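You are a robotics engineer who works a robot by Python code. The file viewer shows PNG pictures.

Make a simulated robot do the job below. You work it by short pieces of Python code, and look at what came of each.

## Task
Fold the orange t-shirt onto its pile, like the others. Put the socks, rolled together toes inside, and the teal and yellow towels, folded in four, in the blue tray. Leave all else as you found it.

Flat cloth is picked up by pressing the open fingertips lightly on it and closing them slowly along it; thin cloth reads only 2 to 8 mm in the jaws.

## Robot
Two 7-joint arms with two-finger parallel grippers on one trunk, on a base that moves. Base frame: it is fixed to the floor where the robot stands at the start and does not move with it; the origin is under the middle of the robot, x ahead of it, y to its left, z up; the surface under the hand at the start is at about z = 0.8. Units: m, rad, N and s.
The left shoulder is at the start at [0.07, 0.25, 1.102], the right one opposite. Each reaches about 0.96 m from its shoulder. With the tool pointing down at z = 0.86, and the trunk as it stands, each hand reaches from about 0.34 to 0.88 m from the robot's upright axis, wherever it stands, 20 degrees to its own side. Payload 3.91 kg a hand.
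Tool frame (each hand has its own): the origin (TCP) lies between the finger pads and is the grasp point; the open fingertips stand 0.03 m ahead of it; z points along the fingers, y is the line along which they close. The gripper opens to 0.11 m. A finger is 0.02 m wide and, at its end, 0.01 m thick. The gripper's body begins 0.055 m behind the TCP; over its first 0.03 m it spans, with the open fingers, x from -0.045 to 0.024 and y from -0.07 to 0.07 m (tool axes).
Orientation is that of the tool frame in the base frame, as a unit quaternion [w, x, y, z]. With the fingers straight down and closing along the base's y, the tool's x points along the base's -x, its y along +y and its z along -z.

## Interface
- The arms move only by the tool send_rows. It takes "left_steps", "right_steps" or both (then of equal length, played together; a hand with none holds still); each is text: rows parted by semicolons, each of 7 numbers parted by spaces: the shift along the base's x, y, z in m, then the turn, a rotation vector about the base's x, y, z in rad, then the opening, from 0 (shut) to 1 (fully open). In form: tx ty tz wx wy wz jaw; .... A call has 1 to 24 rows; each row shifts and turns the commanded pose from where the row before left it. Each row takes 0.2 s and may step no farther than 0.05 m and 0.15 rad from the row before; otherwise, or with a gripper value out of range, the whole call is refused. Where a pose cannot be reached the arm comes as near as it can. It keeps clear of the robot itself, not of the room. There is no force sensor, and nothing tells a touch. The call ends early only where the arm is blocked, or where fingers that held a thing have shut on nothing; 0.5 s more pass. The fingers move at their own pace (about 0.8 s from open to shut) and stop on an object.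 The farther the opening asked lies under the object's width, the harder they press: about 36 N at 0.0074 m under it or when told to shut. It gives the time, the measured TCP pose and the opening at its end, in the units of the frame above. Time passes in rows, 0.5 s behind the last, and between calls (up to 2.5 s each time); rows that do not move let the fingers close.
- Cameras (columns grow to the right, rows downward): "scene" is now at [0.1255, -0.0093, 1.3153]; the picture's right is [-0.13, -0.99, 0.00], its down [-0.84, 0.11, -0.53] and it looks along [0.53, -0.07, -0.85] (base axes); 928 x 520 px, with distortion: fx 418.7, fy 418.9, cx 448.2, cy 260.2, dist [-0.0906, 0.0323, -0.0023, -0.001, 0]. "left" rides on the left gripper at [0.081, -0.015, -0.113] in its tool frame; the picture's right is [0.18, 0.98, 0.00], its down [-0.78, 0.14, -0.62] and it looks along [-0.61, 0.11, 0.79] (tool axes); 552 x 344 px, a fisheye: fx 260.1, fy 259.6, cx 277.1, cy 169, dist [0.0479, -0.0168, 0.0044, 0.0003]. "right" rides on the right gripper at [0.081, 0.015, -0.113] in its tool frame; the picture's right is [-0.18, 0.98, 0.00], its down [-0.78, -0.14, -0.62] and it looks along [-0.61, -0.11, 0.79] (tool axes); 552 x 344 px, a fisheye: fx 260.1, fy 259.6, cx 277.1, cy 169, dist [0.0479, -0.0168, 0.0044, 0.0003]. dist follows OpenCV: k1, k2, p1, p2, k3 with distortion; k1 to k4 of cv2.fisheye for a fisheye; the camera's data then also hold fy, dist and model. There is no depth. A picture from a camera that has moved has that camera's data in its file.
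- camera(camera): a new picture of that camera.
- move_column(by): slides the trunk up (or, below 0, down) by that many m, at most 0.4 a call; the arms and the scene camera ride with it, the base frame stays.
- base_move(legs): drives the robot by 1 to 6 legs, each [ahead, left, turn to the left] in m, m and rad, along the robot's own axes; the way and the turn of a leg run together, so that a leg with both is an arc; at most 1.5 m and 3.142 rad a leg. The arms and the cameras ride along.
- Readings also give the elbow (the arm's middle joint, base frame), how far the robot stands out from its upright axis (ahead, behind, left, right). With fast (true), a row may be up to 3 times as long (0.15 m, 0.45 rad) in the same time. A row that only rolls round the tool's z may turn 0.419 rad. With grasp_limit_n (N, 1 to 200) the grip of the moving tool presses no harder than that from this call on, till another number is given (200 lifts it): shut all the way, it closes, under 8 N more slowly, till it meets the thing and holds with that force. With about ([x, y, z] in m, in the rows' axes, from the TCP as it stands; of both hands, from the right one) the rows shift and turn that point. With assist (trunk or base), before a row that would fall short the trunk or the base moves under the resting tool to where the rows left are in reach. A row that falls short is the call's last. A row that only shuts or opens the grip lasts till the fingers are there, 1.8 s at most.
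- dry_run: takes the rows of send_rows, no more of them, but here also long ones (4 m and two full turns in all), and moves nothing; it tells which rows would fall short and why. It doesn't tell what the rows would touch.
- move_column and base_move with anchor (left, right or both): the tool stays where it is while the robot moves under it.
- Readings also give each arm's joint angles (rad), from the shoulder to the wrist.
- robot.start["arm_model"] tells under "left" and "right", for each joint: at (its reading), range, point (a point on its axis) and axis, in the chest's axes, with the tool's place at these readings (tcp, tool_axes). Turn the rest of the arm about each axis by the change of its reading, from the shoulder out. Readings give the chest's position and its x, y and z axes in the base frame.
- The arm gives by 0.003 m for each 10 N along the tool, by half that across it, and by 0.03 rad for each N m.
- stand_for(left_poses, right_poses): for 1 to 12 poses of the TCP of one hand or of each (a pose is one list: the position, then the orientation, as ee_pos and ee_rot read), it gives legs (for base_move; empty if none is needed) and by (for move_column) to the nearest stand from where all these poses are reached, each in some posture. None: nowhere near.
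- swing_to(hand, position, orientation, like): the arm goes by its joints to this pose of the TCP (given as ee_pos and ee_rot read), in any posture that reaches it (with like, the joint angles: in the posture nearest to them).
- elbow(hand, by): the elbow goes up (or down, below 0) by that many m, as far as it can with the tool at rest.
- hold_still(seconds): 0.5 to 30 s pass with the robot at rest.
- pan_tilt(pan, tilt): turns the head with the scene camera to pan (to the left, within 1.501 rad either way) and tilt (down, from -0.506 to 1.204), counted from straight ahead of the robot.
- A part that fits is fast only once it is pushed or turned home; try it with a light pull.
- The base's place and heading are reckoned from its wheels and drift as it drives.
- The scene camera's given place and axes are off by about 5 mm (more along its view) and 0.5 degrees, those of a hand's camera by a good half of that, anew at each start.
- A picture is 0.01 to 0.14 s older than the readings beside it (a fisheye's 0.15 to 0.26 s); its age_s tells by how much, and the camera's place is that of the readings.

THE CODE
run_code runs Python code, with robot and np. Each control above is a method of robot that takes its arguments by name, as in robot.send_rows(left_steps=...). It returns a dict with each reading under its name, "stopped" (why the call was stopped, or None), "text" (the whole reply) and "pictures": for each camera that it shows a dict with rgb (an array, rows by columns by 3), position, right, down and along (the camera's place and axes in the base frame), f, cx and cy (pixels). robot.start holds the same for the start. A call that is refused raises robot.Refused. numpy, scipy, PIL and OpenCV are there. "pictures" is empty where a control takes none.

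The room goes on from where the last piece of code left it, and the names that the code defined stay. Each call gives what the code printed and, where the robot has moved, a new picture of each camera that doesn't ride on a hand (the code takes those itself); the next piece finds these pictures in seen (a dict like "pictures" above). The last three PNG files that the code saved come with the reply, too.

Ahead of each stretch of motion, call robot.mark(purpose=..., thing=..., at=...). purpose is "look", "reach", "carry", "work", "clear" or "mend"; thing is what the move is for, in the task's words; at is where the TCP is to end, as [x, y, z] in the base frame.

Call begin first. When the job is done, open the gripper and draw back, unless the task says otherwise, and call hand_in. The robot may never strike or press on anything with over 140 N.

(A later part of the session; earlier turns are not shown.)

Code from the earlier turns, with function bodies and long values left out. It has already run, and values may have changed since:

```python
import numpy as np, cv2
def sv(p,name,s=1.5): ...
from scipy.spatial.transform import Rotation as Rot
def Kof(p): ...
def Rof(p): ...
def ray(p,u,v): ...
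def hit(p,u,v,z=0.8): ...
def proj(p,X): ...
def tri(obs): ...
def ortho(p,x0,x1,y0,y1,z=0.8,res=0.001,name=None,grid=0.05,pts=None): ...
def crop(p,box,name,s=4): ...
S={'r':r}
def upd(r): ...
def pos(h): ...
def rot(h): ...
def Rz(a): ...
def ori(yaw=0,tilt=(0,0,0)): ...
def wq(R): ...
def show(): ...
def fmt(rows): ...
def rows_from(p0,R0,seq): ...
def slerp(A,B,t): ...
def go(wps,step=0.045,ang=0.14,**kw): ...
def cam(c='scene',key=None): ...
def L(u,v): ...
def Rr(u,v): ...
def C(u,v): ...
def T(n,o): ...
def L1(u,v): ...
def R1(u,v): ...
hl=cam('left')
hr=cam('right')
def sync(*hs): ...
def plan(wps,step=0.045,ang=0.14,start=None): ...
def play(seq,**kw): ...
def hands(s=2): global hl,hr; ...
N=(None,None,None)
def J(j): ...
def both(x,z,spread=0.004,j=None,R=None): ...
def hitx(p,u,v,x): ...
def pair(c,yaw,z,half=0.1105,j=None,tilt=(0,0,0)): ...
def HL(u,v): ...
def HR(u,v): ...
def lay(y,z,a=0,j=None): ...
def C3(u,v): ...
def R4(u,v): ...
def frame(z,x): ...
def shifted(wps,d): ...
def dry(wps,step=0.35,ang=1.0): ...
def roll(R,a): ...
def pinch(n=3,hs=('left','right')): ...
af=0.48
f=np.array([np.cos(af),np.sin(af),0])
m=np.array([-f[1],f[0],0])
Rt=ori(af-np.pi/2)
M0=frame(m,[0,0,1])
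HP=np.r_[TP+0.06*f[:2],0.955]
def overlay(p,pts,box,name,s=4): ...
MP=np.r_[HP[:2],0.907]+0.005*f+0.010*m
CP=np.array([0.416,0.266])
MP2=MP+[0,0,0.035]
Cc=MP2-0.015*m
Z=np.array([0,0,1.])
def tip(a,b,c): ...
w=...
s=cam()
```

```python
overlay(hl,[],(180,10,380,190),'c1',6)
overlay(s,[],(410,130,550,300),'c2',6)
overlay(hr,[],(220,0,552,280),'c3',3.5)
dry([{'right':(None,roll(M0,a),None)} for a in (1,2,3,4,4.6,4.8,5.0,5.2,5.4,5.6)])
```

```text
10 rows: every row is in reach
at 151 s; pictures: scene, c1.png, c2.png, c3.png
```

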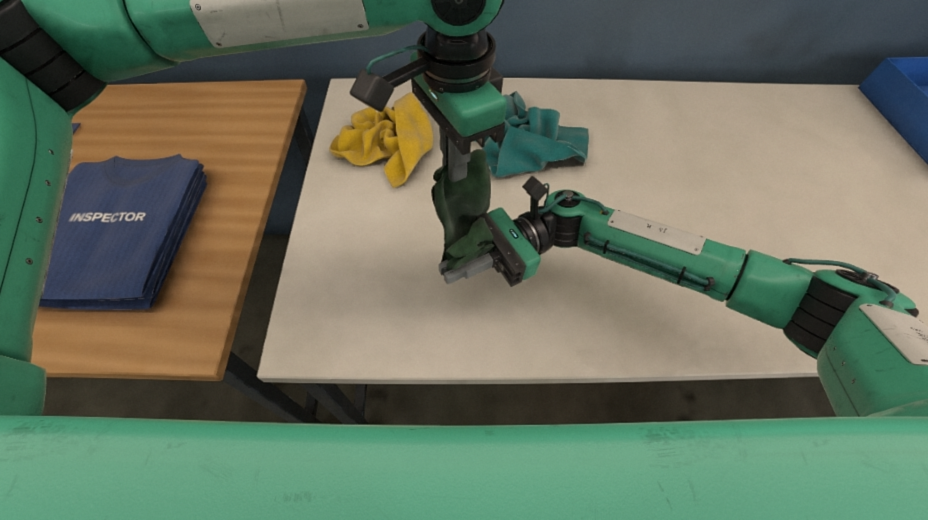

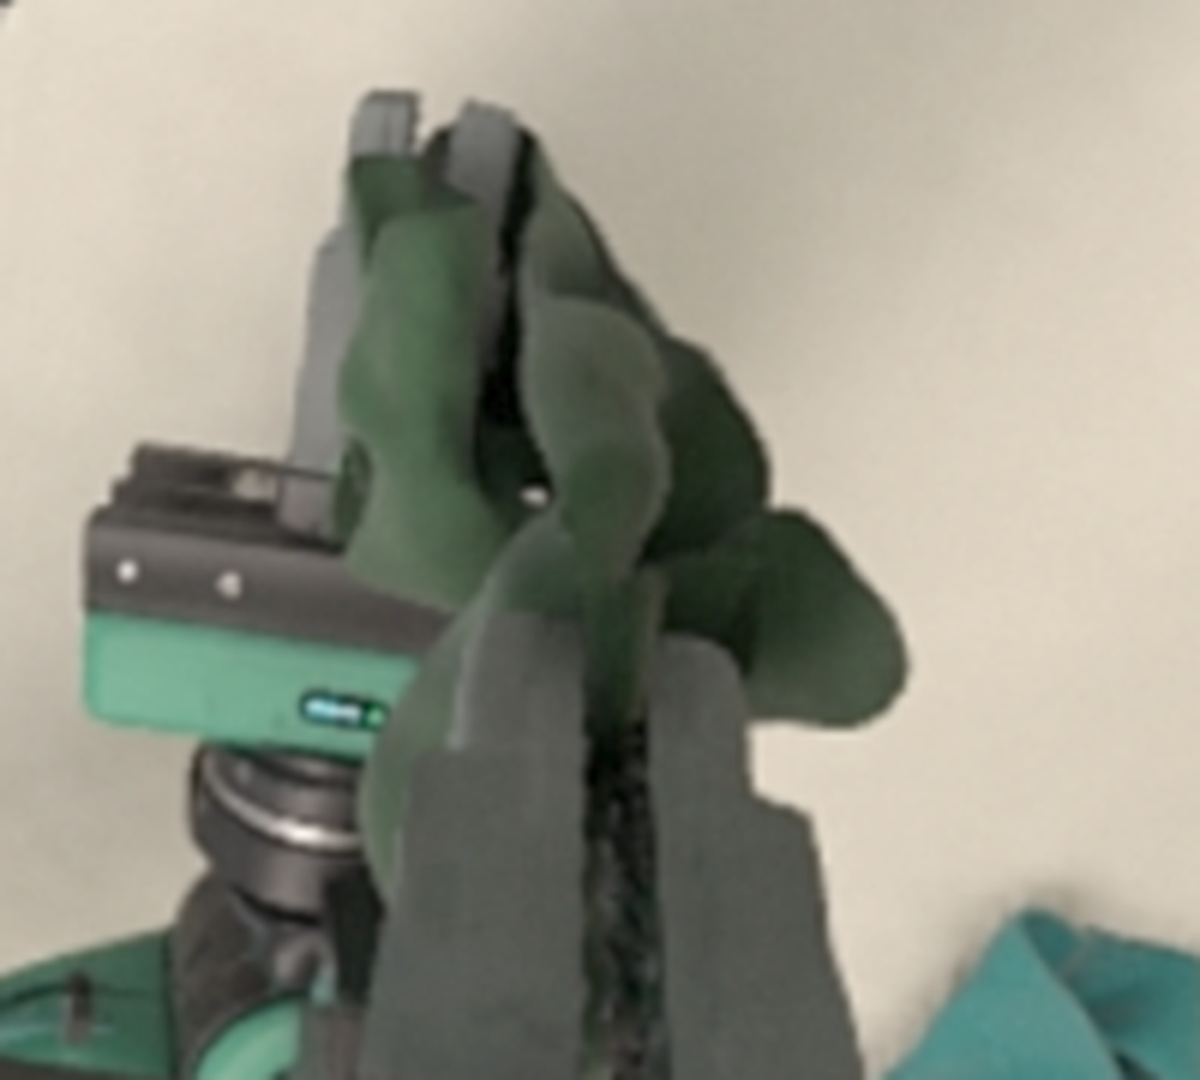

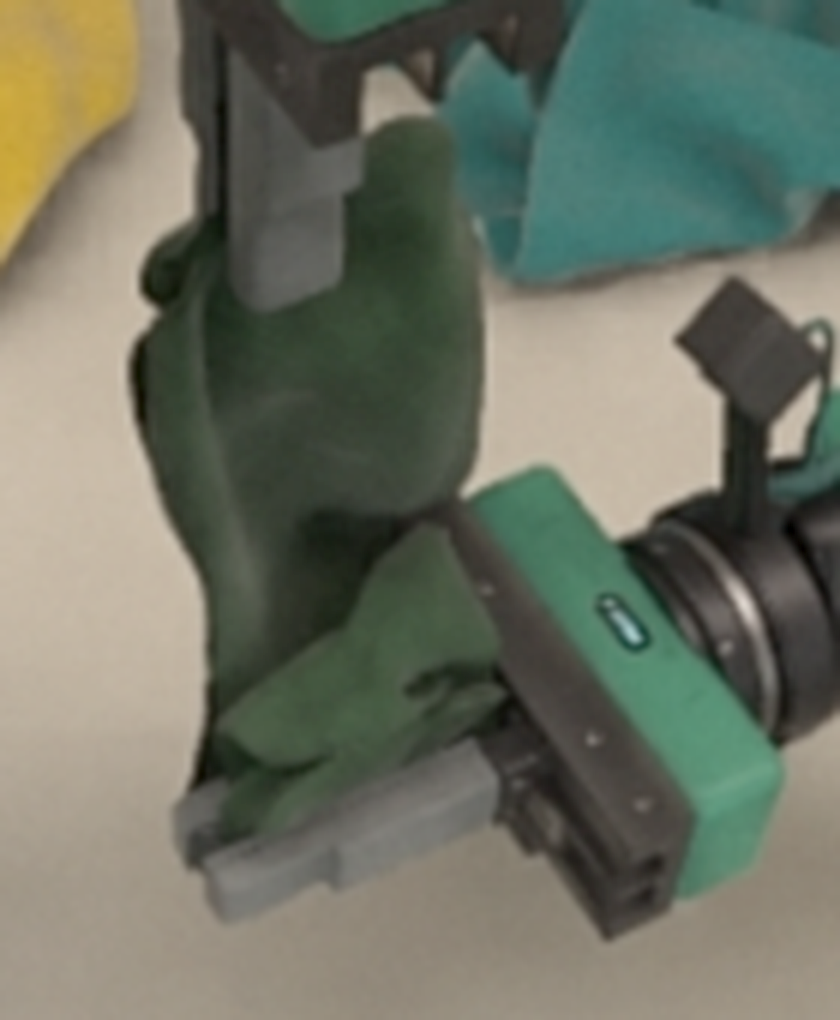

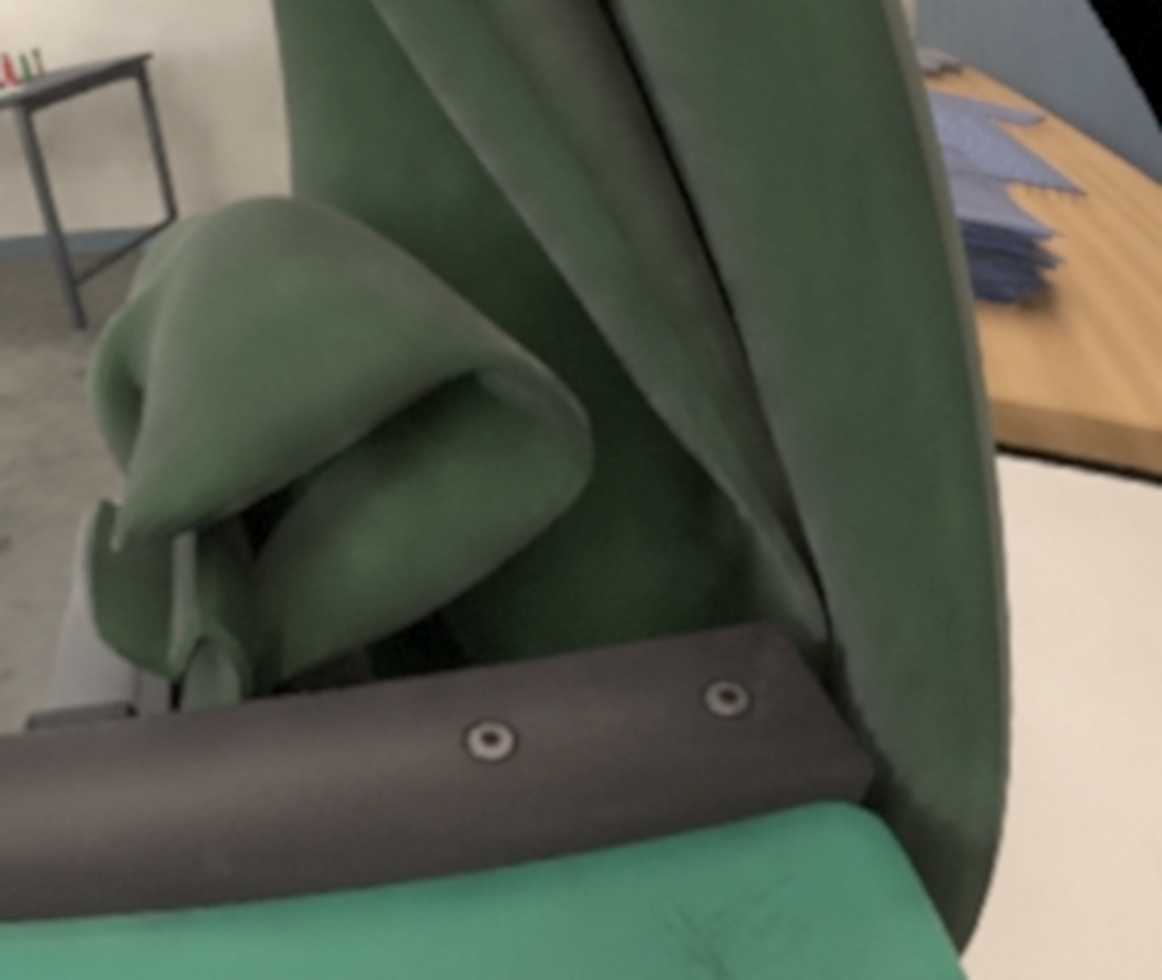

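```python
def wind(a0,a1,t0,t1,n):
    seq={'left':[],'right':[]}
    for i in range(1,n+1):
        u=i/n
        seq['right'].append((MP2,roll(M0,a0+(a1-a0)*u),0))
        seq['left'].append((tip(*(np.array(t0)*(1-u)+np.array(t1)*u)),Rt,0))
    return seq
def cat(*qs): return {h:sum([q[h] for q in qs],[]) for h in qs[0]}
robot.mark(purpose='work',thing='socks',at=list(MP2))
play(cat(wind(0,0.3,(0.03,0.01,0.155),(0.028,0.045,0.148),2),wind(0.3,1.7,(0.028,0.045,0.148),(0.025,0.05,0.122),5)))
hands()
s=cam();overlay(s,[],(390,130,580,320),'c1',5)
overlay(hl,[],(170,0,400,190),'c2',5)
```

```text
left rows 7 at [0.3428 0.1443 1.094 ] err [-0.0002  0.0008  0.    ] rot err 0.009 open 0.0045
right rows 7 at [0.3367 0.1015 0.9437] err [-0.0003  0.0006  0.0017] rot err 0.002 open 0.0061
at 154 s; pictures: scene, hands.png, c1.png, c2.png
```

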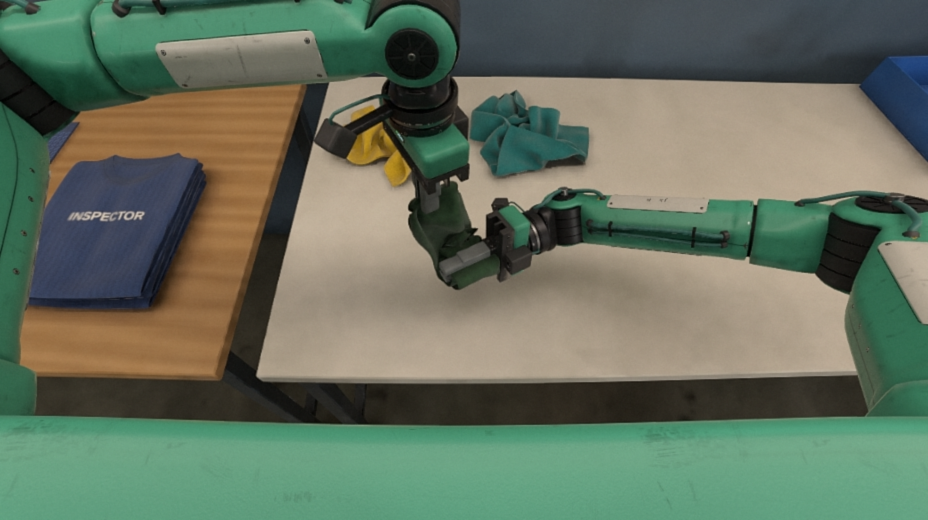

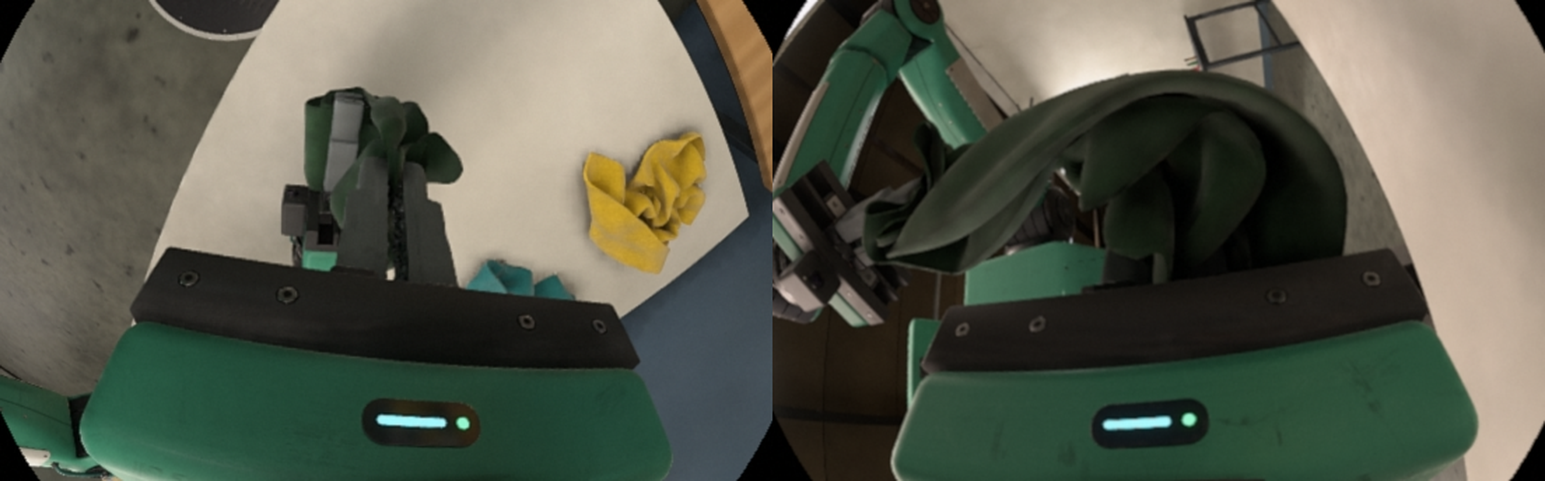

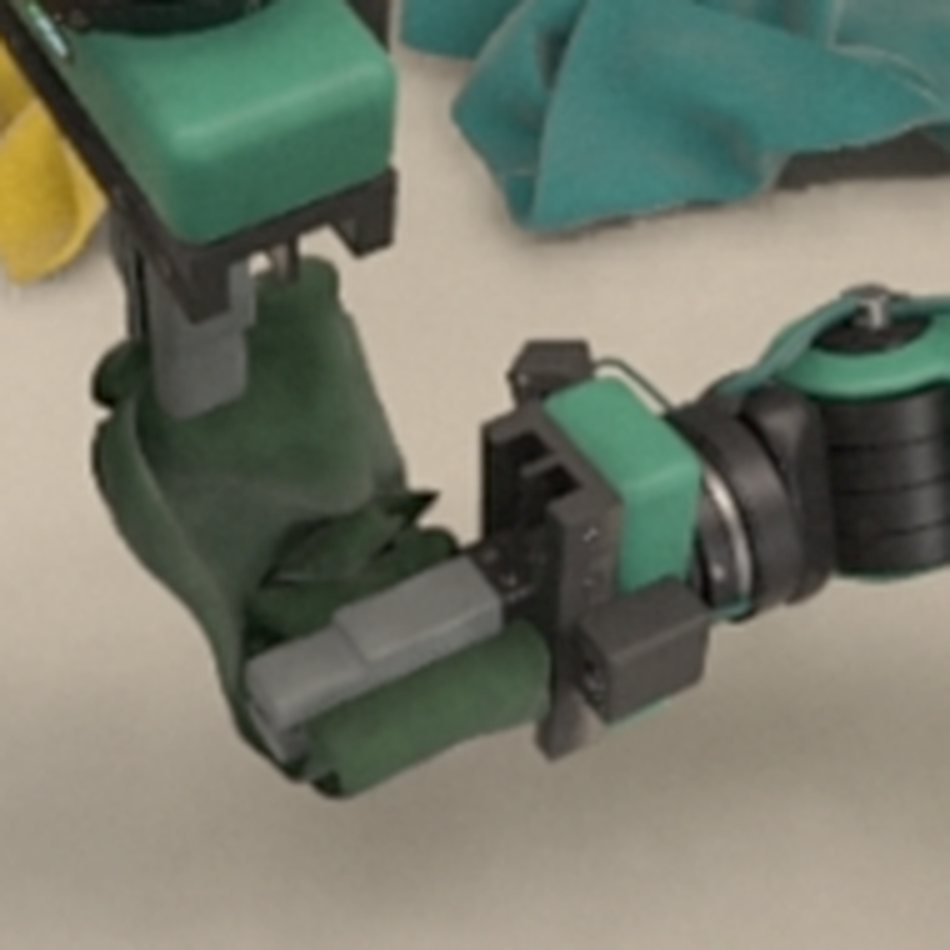

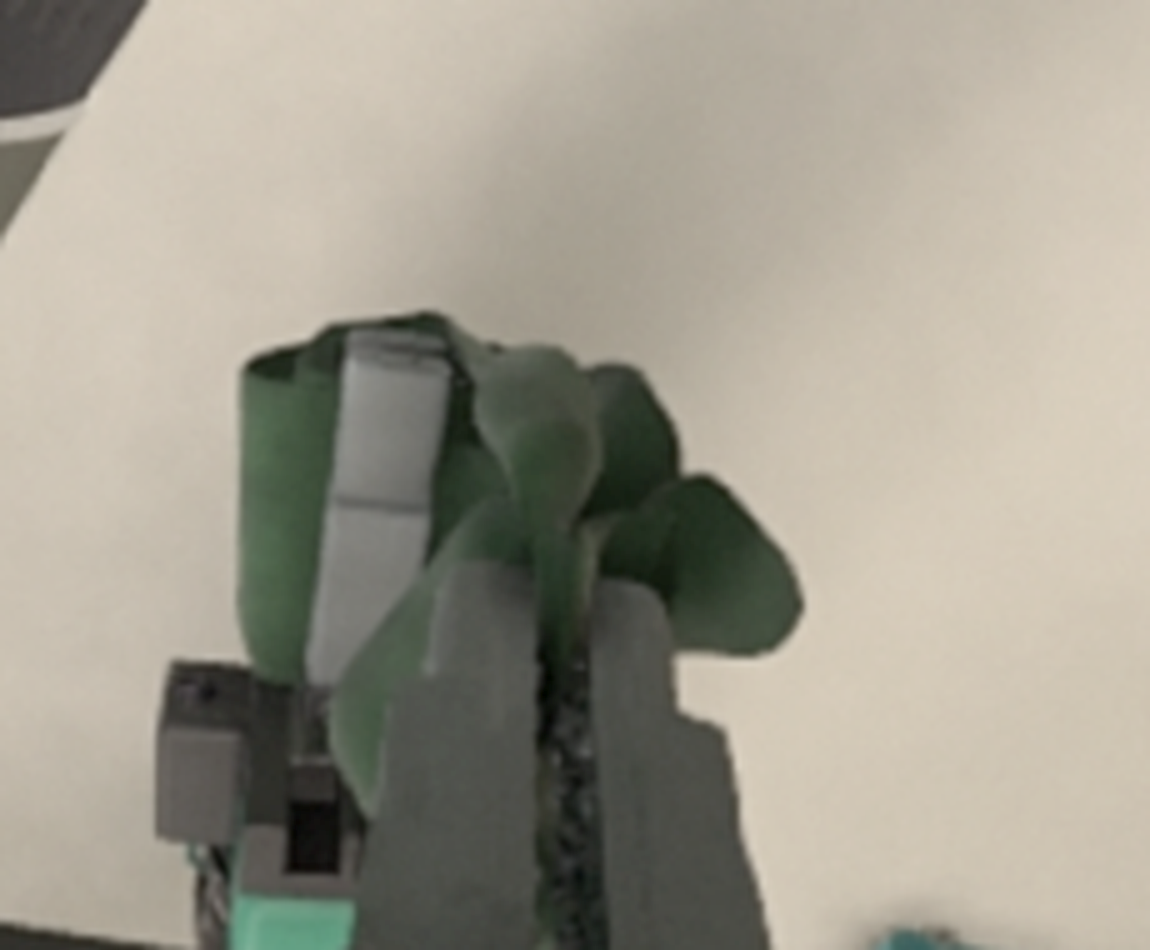

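```python
def wind2(keys):
    seq={'left':[],'right':[]}
    for (a0,t0,k0),(a1,t1,k1,n) in zip([k[:3] for k in keys[:-1]],keys[1:]):
        for i in range(1,n+1):
            u=i/n; Rl=ori(af-np.pi/2,-m*(k0+(k1-k0)*u)); tp=tip(*(np.array(t0)*(1-u)+np.array(t1)*u))-0.03*Z
            seq['right'].append((MP2,roll(M0,a0+(a1-a0)*u),0))
            seq['left'].append((tp-0.03*Rl.as_matrix()[:,2],Rl,0))
    return seq
print(ori(af-np.pi/2,-m*0.4).as_matrix()[:,2],f)
keys=[(1.7,(0.025,0.05,0.122),0,0),(1.9,(0.015,0.02,0.115),0,2),(2.2,(-0.035,0.01,0.09),0.15,3),(2.5,(-0.068,0.008,0.04),0.35,3)]
play(wind2(keys))
hands()
s=cam();overlay(s,[],(390,150,580,340),'c1',5)
overlay(hl,[],(200,0,480,210),'c2',4.5)
```

```text
[ 0.34541209  0.17982528 -0.92106099] [0.88699492 0.46177918 0.        ]
left rows 8 at [0.2705 0.0598 1.01  ] err [-0.0003  0.0013 -0.0002] rot err 0.004 open 0.0045
right rows 8 at [0.3364 0.1014 0.9435] err [-0.0006  0.0005  0.0015] rot err 0.005 open 0.0061
at 159 s; pictures: scene, hands.png, c1.png, c2.png
```

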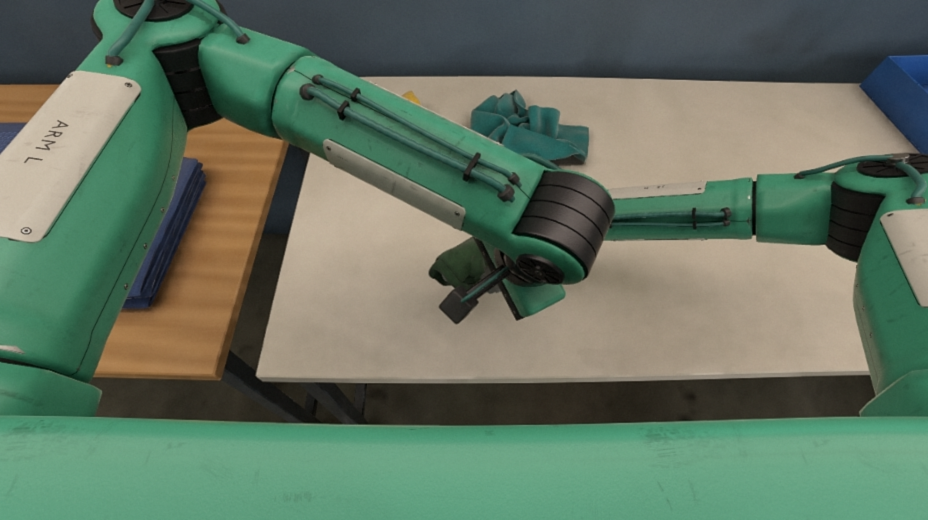

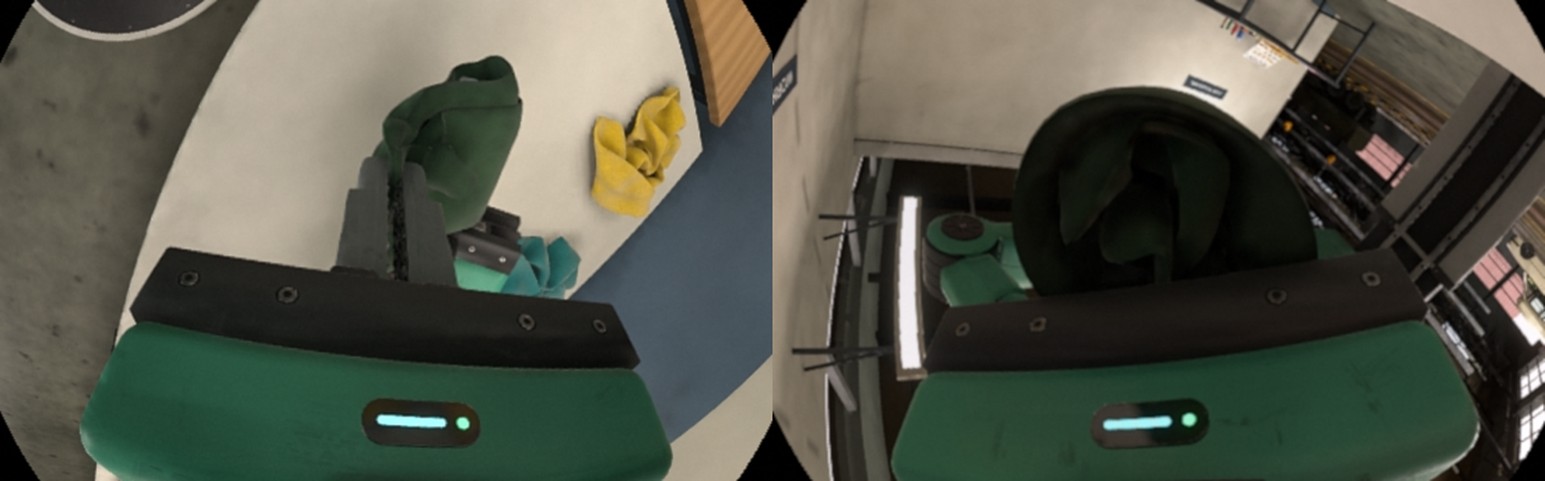

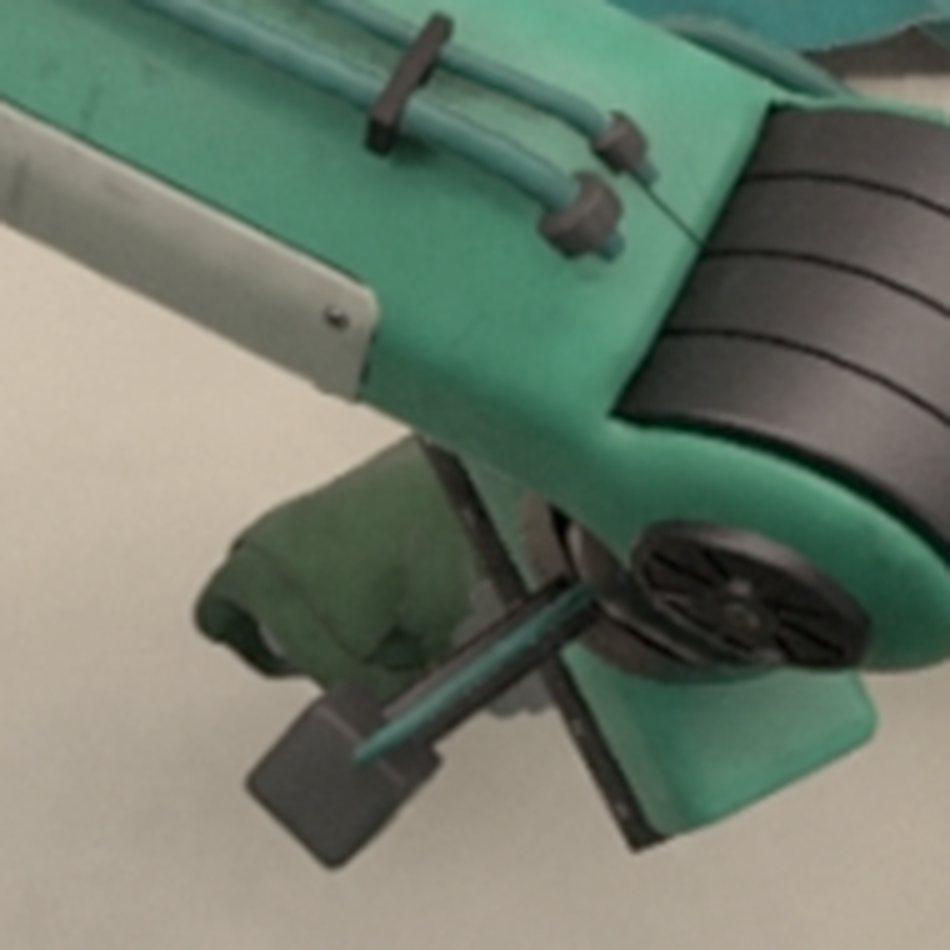

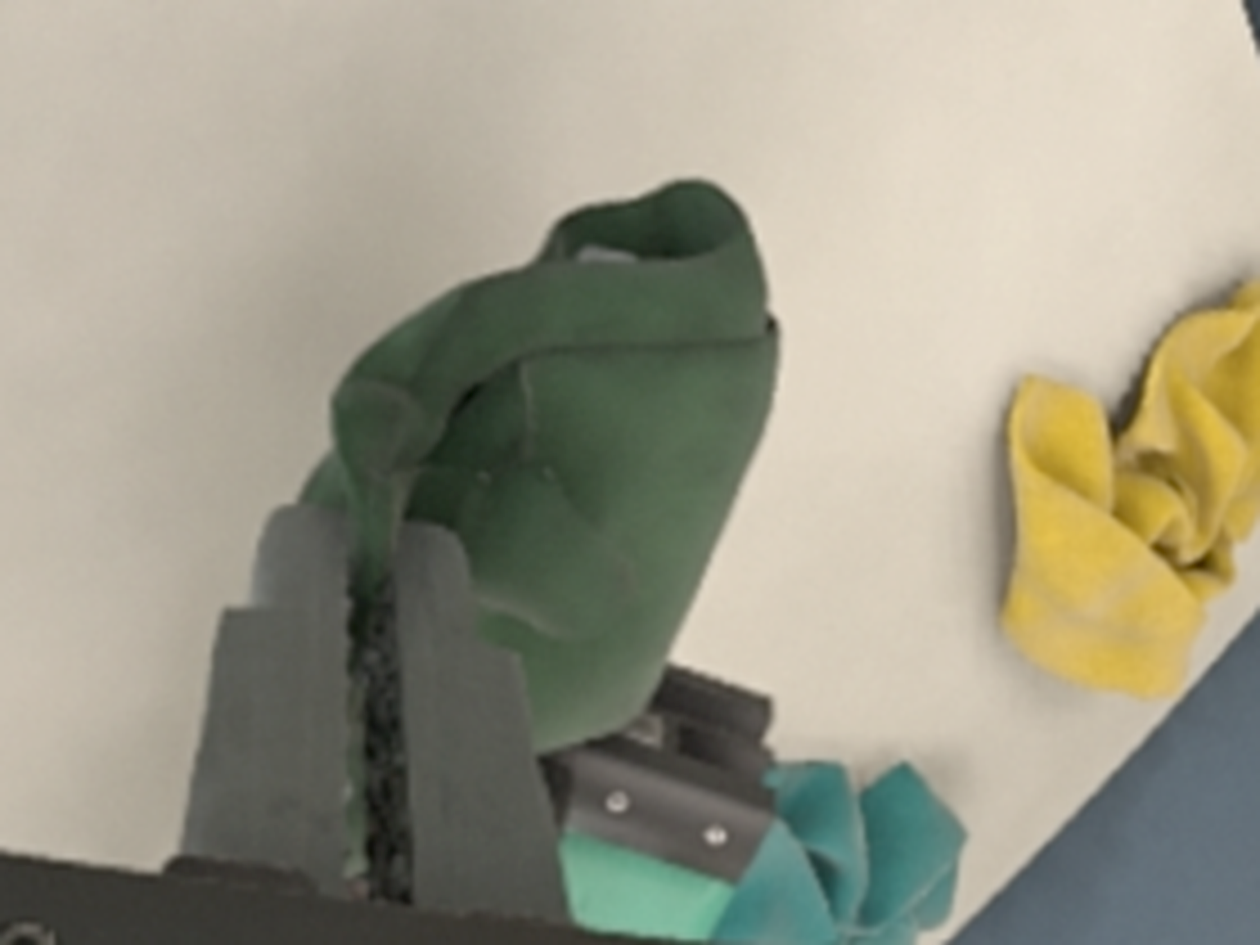

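```python
keys=[(2.5,(-0.068,0.008,0.04),0.35,0),(2.9,(-0.062,0.008,0.005),0.35,3)]
play(wind2(keys))
Rl=ori(af-np.pi/2,-m*0.35)
go([{'left':J(0.3)},{'left':(tip(-0.085,0.03,0.05),None,0.5),'step':0.03},{'left':(tip(-0.04,0.07,0.085),ori(af-np.pi/2,-m*0.1-f*0.3),0.9)}])
print(rot('left').as_matrix()[:,2],m)
hands()
s=cam();overlay(s,[],(390,170,580,340),'c1',5)
overlay(hl,[],(160,0,440,210),'c2',4.5)
```

```text
left rows 3 at [0.2759 0.0618 0.9757] err [-0.0003  0.0005  0.0005] rot err 0.004 open 0.0045
right rows 3 at [0.3364 0.1004 0.9431] err [-0.0006 -0.0005  0.0011] rot err 0.006 open 0.0061
left rows 6 at [0.2753 0.1333 1.057 ] err [-0.0009  0.0021 -0.    ] rot err 0.005 open 0.0995
[ 0.22266784 -0.21903932 -0.94996885] [-0.46177918  0.88699492  0.        ]
at 164 s; pictures: scene, hands.png, c1.png, c2.png
```

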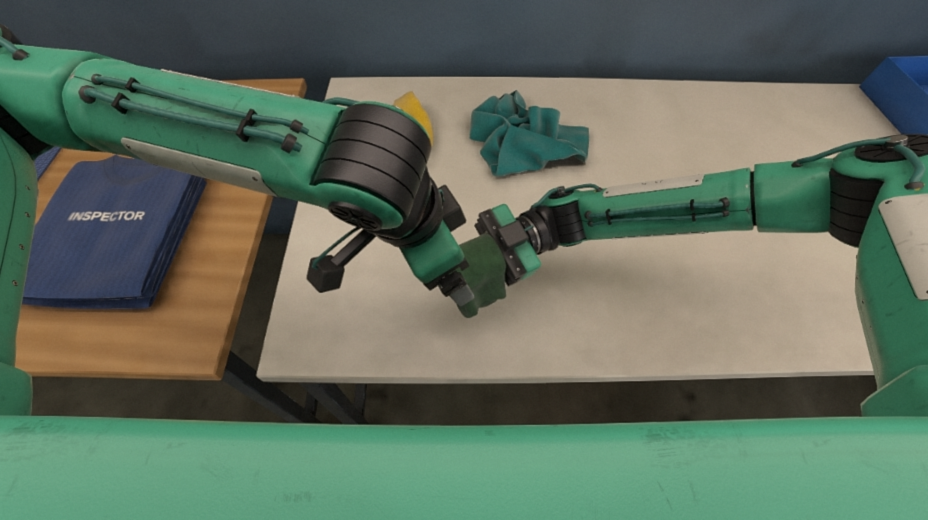

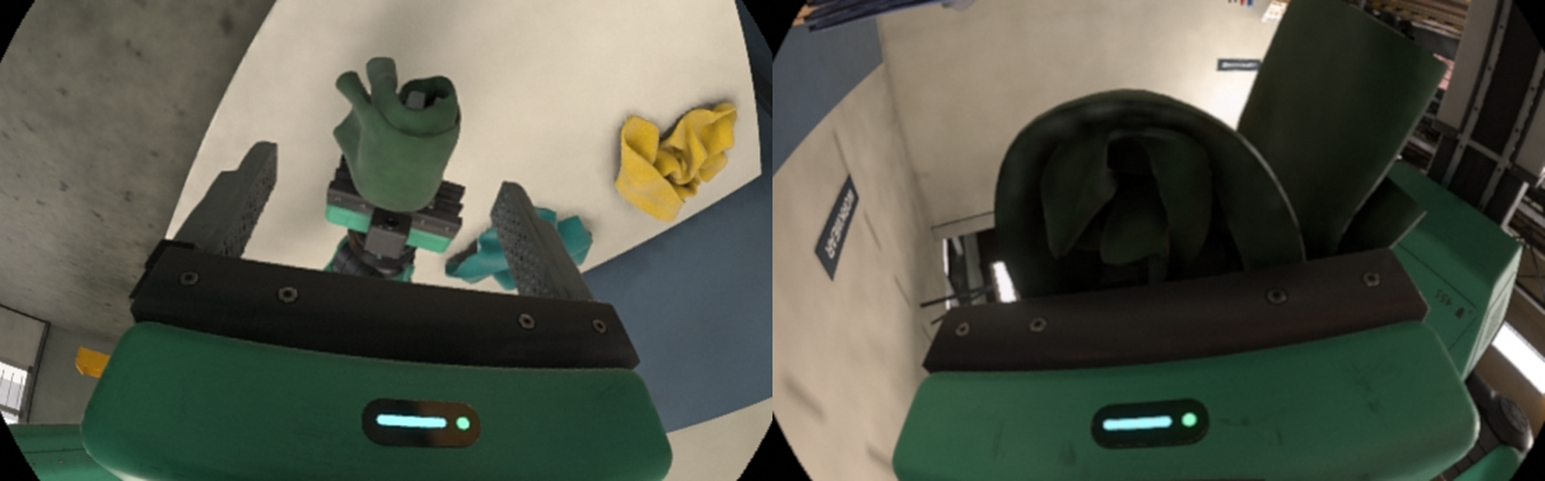

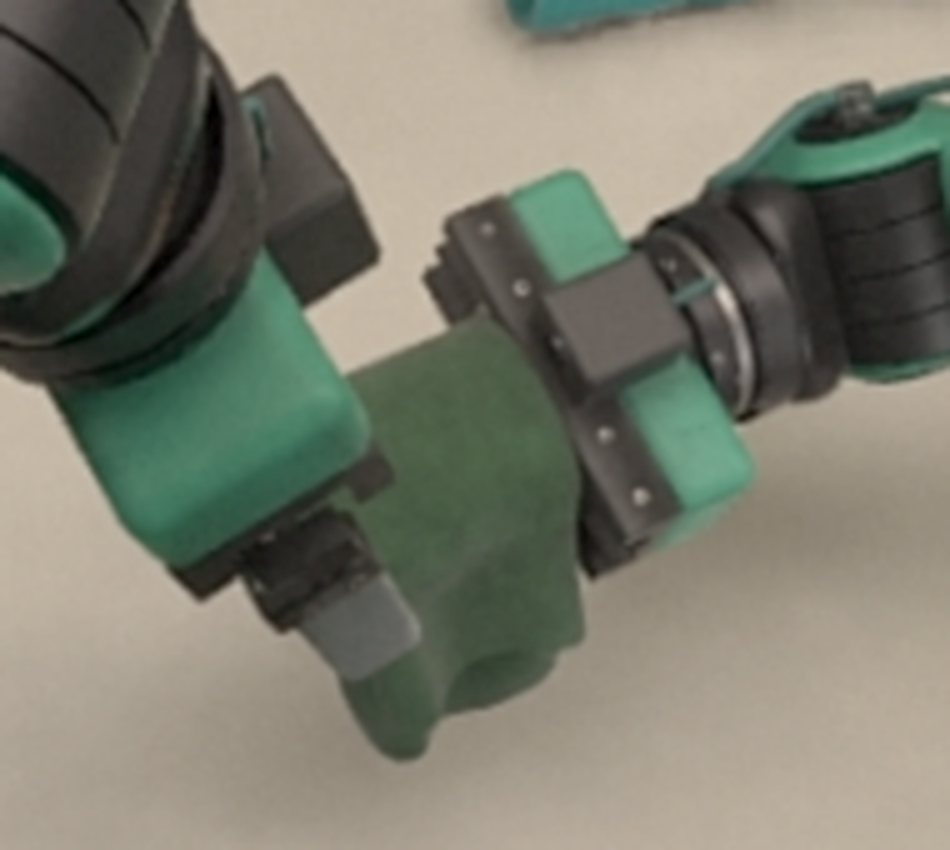

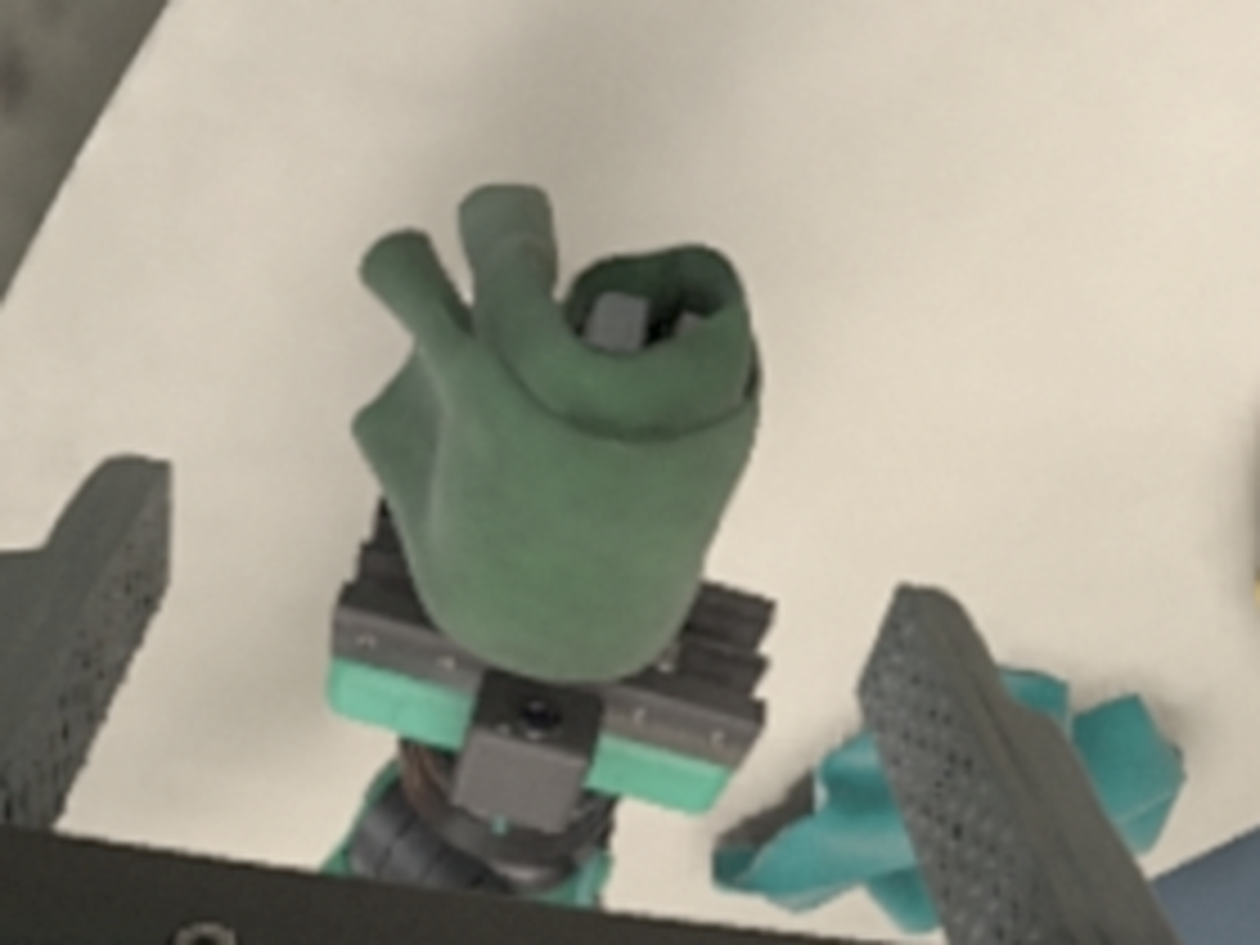

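```python
def Mup(b): return Rot.from_rotvec(f*b)*M0
print(Mup(0.25).as_matrix()[:,2])
MP3=MP2+0.03*Z
Cc=MP3-0.015*Mup(0.22).as_matrix()[:,2]
w=[{'right':(MP3,roll(Mup(0.22),3.2),None),'left':(Cc+0.0*f+0.05*m+0.115*Z,ori(af-np.pi/2,-f*0.15),1.0),'n':3},{'right':(None,roll(Mup(0.22),4.5),None)}]
dry(w)
go(w)
hands()
s=cam();overlay(s,[],(390,150,580,320),'c1',5)
overlay(hl,[],(160,0,440,210),'c2',4.5)
```

```text
[-0.44742358  0.8594204   0.24740396]
5 rows: every row is in reach
left rows 13 at [0.3208 0.1331 1.0839] err [0.0001 0.0008 0.0002] rot err 0.005 open 0.1101
right rows 13 at [0.3371 0.1011 0.9735] err [0.0001 0.0002 0.0015] rot err 0.005 open 0.0058
at 170 s; pictures: scene, hands.png, c1.png, c2.png
```

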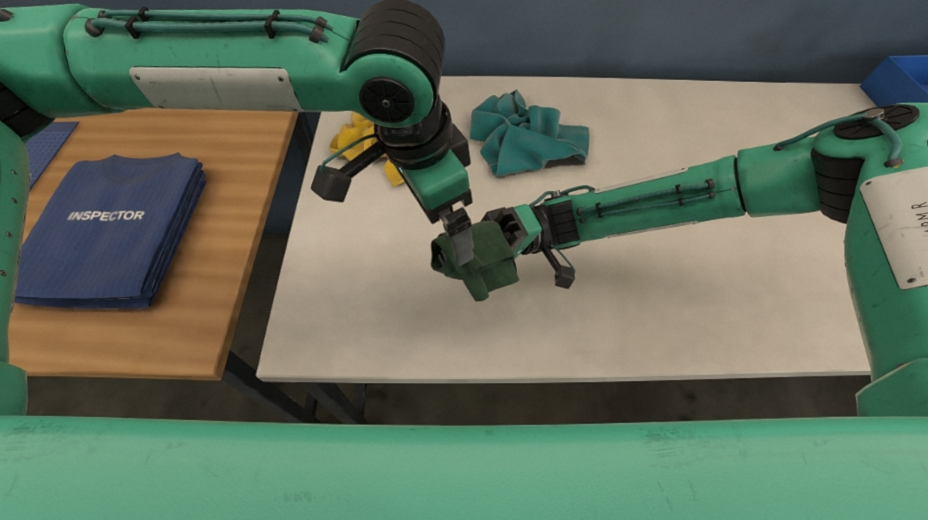

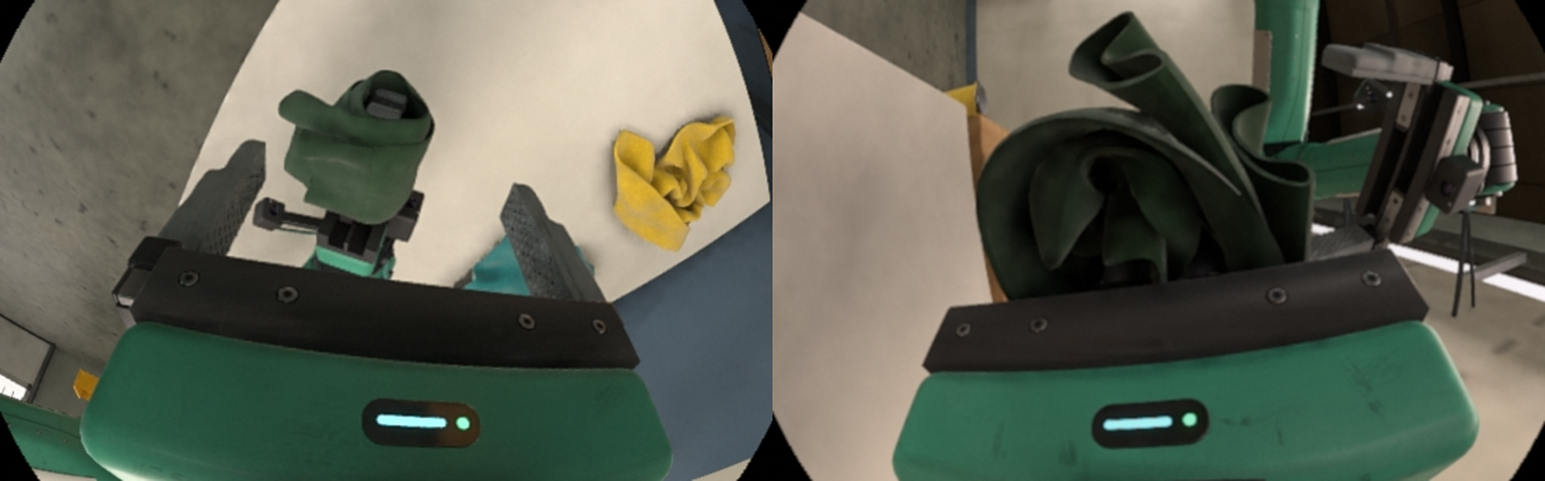

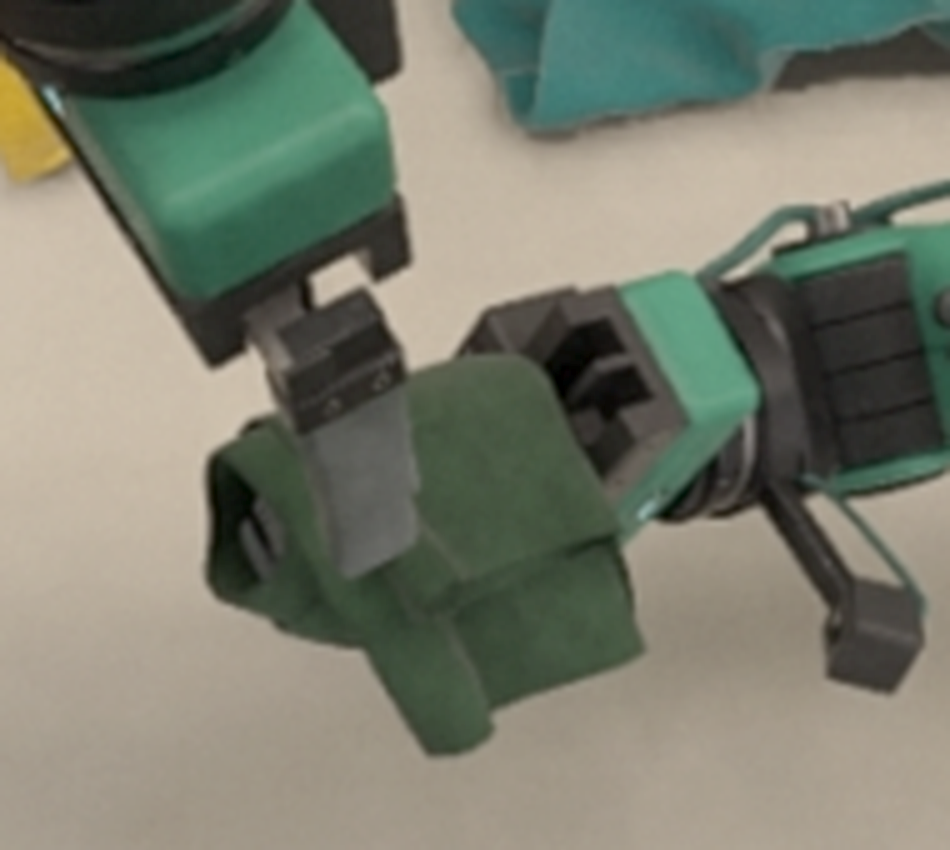

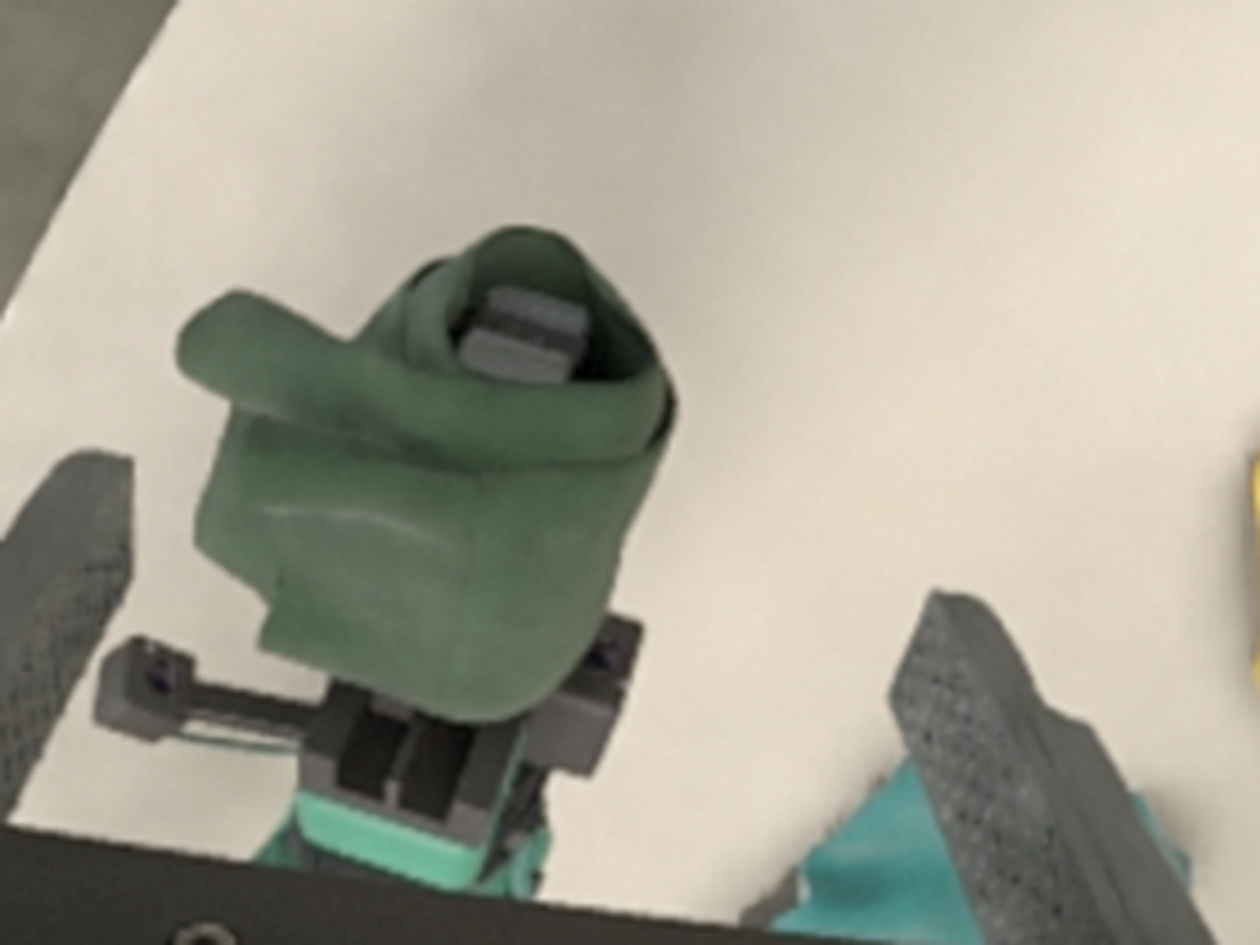

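```python
ax=Mup(0.22).as_matrix()[:,2]
RL=ori(af-np.pi/2,-f*0.08); zl=RL.as_matrix()[:,2]
GP=Cc+0.018*ax-0.008*zl-0.004*f
w=[{'right':(None,roll(Mup(0.22),3.75),None),'left':(GP-0.07*zl-0.006*f,RL,1.0)},{'left':(GP-0.006*f,None,None),'step':0.025},{'left':(GP,None,0.62),'n':2}]
dry(w)
robot.mark(purpose='reach',thing='socks',at=list(GP))
go(w)
hands()
s=cam();overlay(s,[],(390,150,580,320),'c1',5)
overlay(hl,[],(140,0,440,230),'c2',4.2)
```

```text
6 rows: every row is in reach
left rows 11 at [0.331  0.103  0.9801] err [-0.0008  0.0008 -0.0005] rot err 0.008 open 0.0678
right rows 11 at [0.3369 0.1014 0.9731] err [-0.0001  0.0005  0.0011] rot err 0.006 open 0.0058
at 173 s; pictures: scene, hands.png, c1.png, c2.png
```

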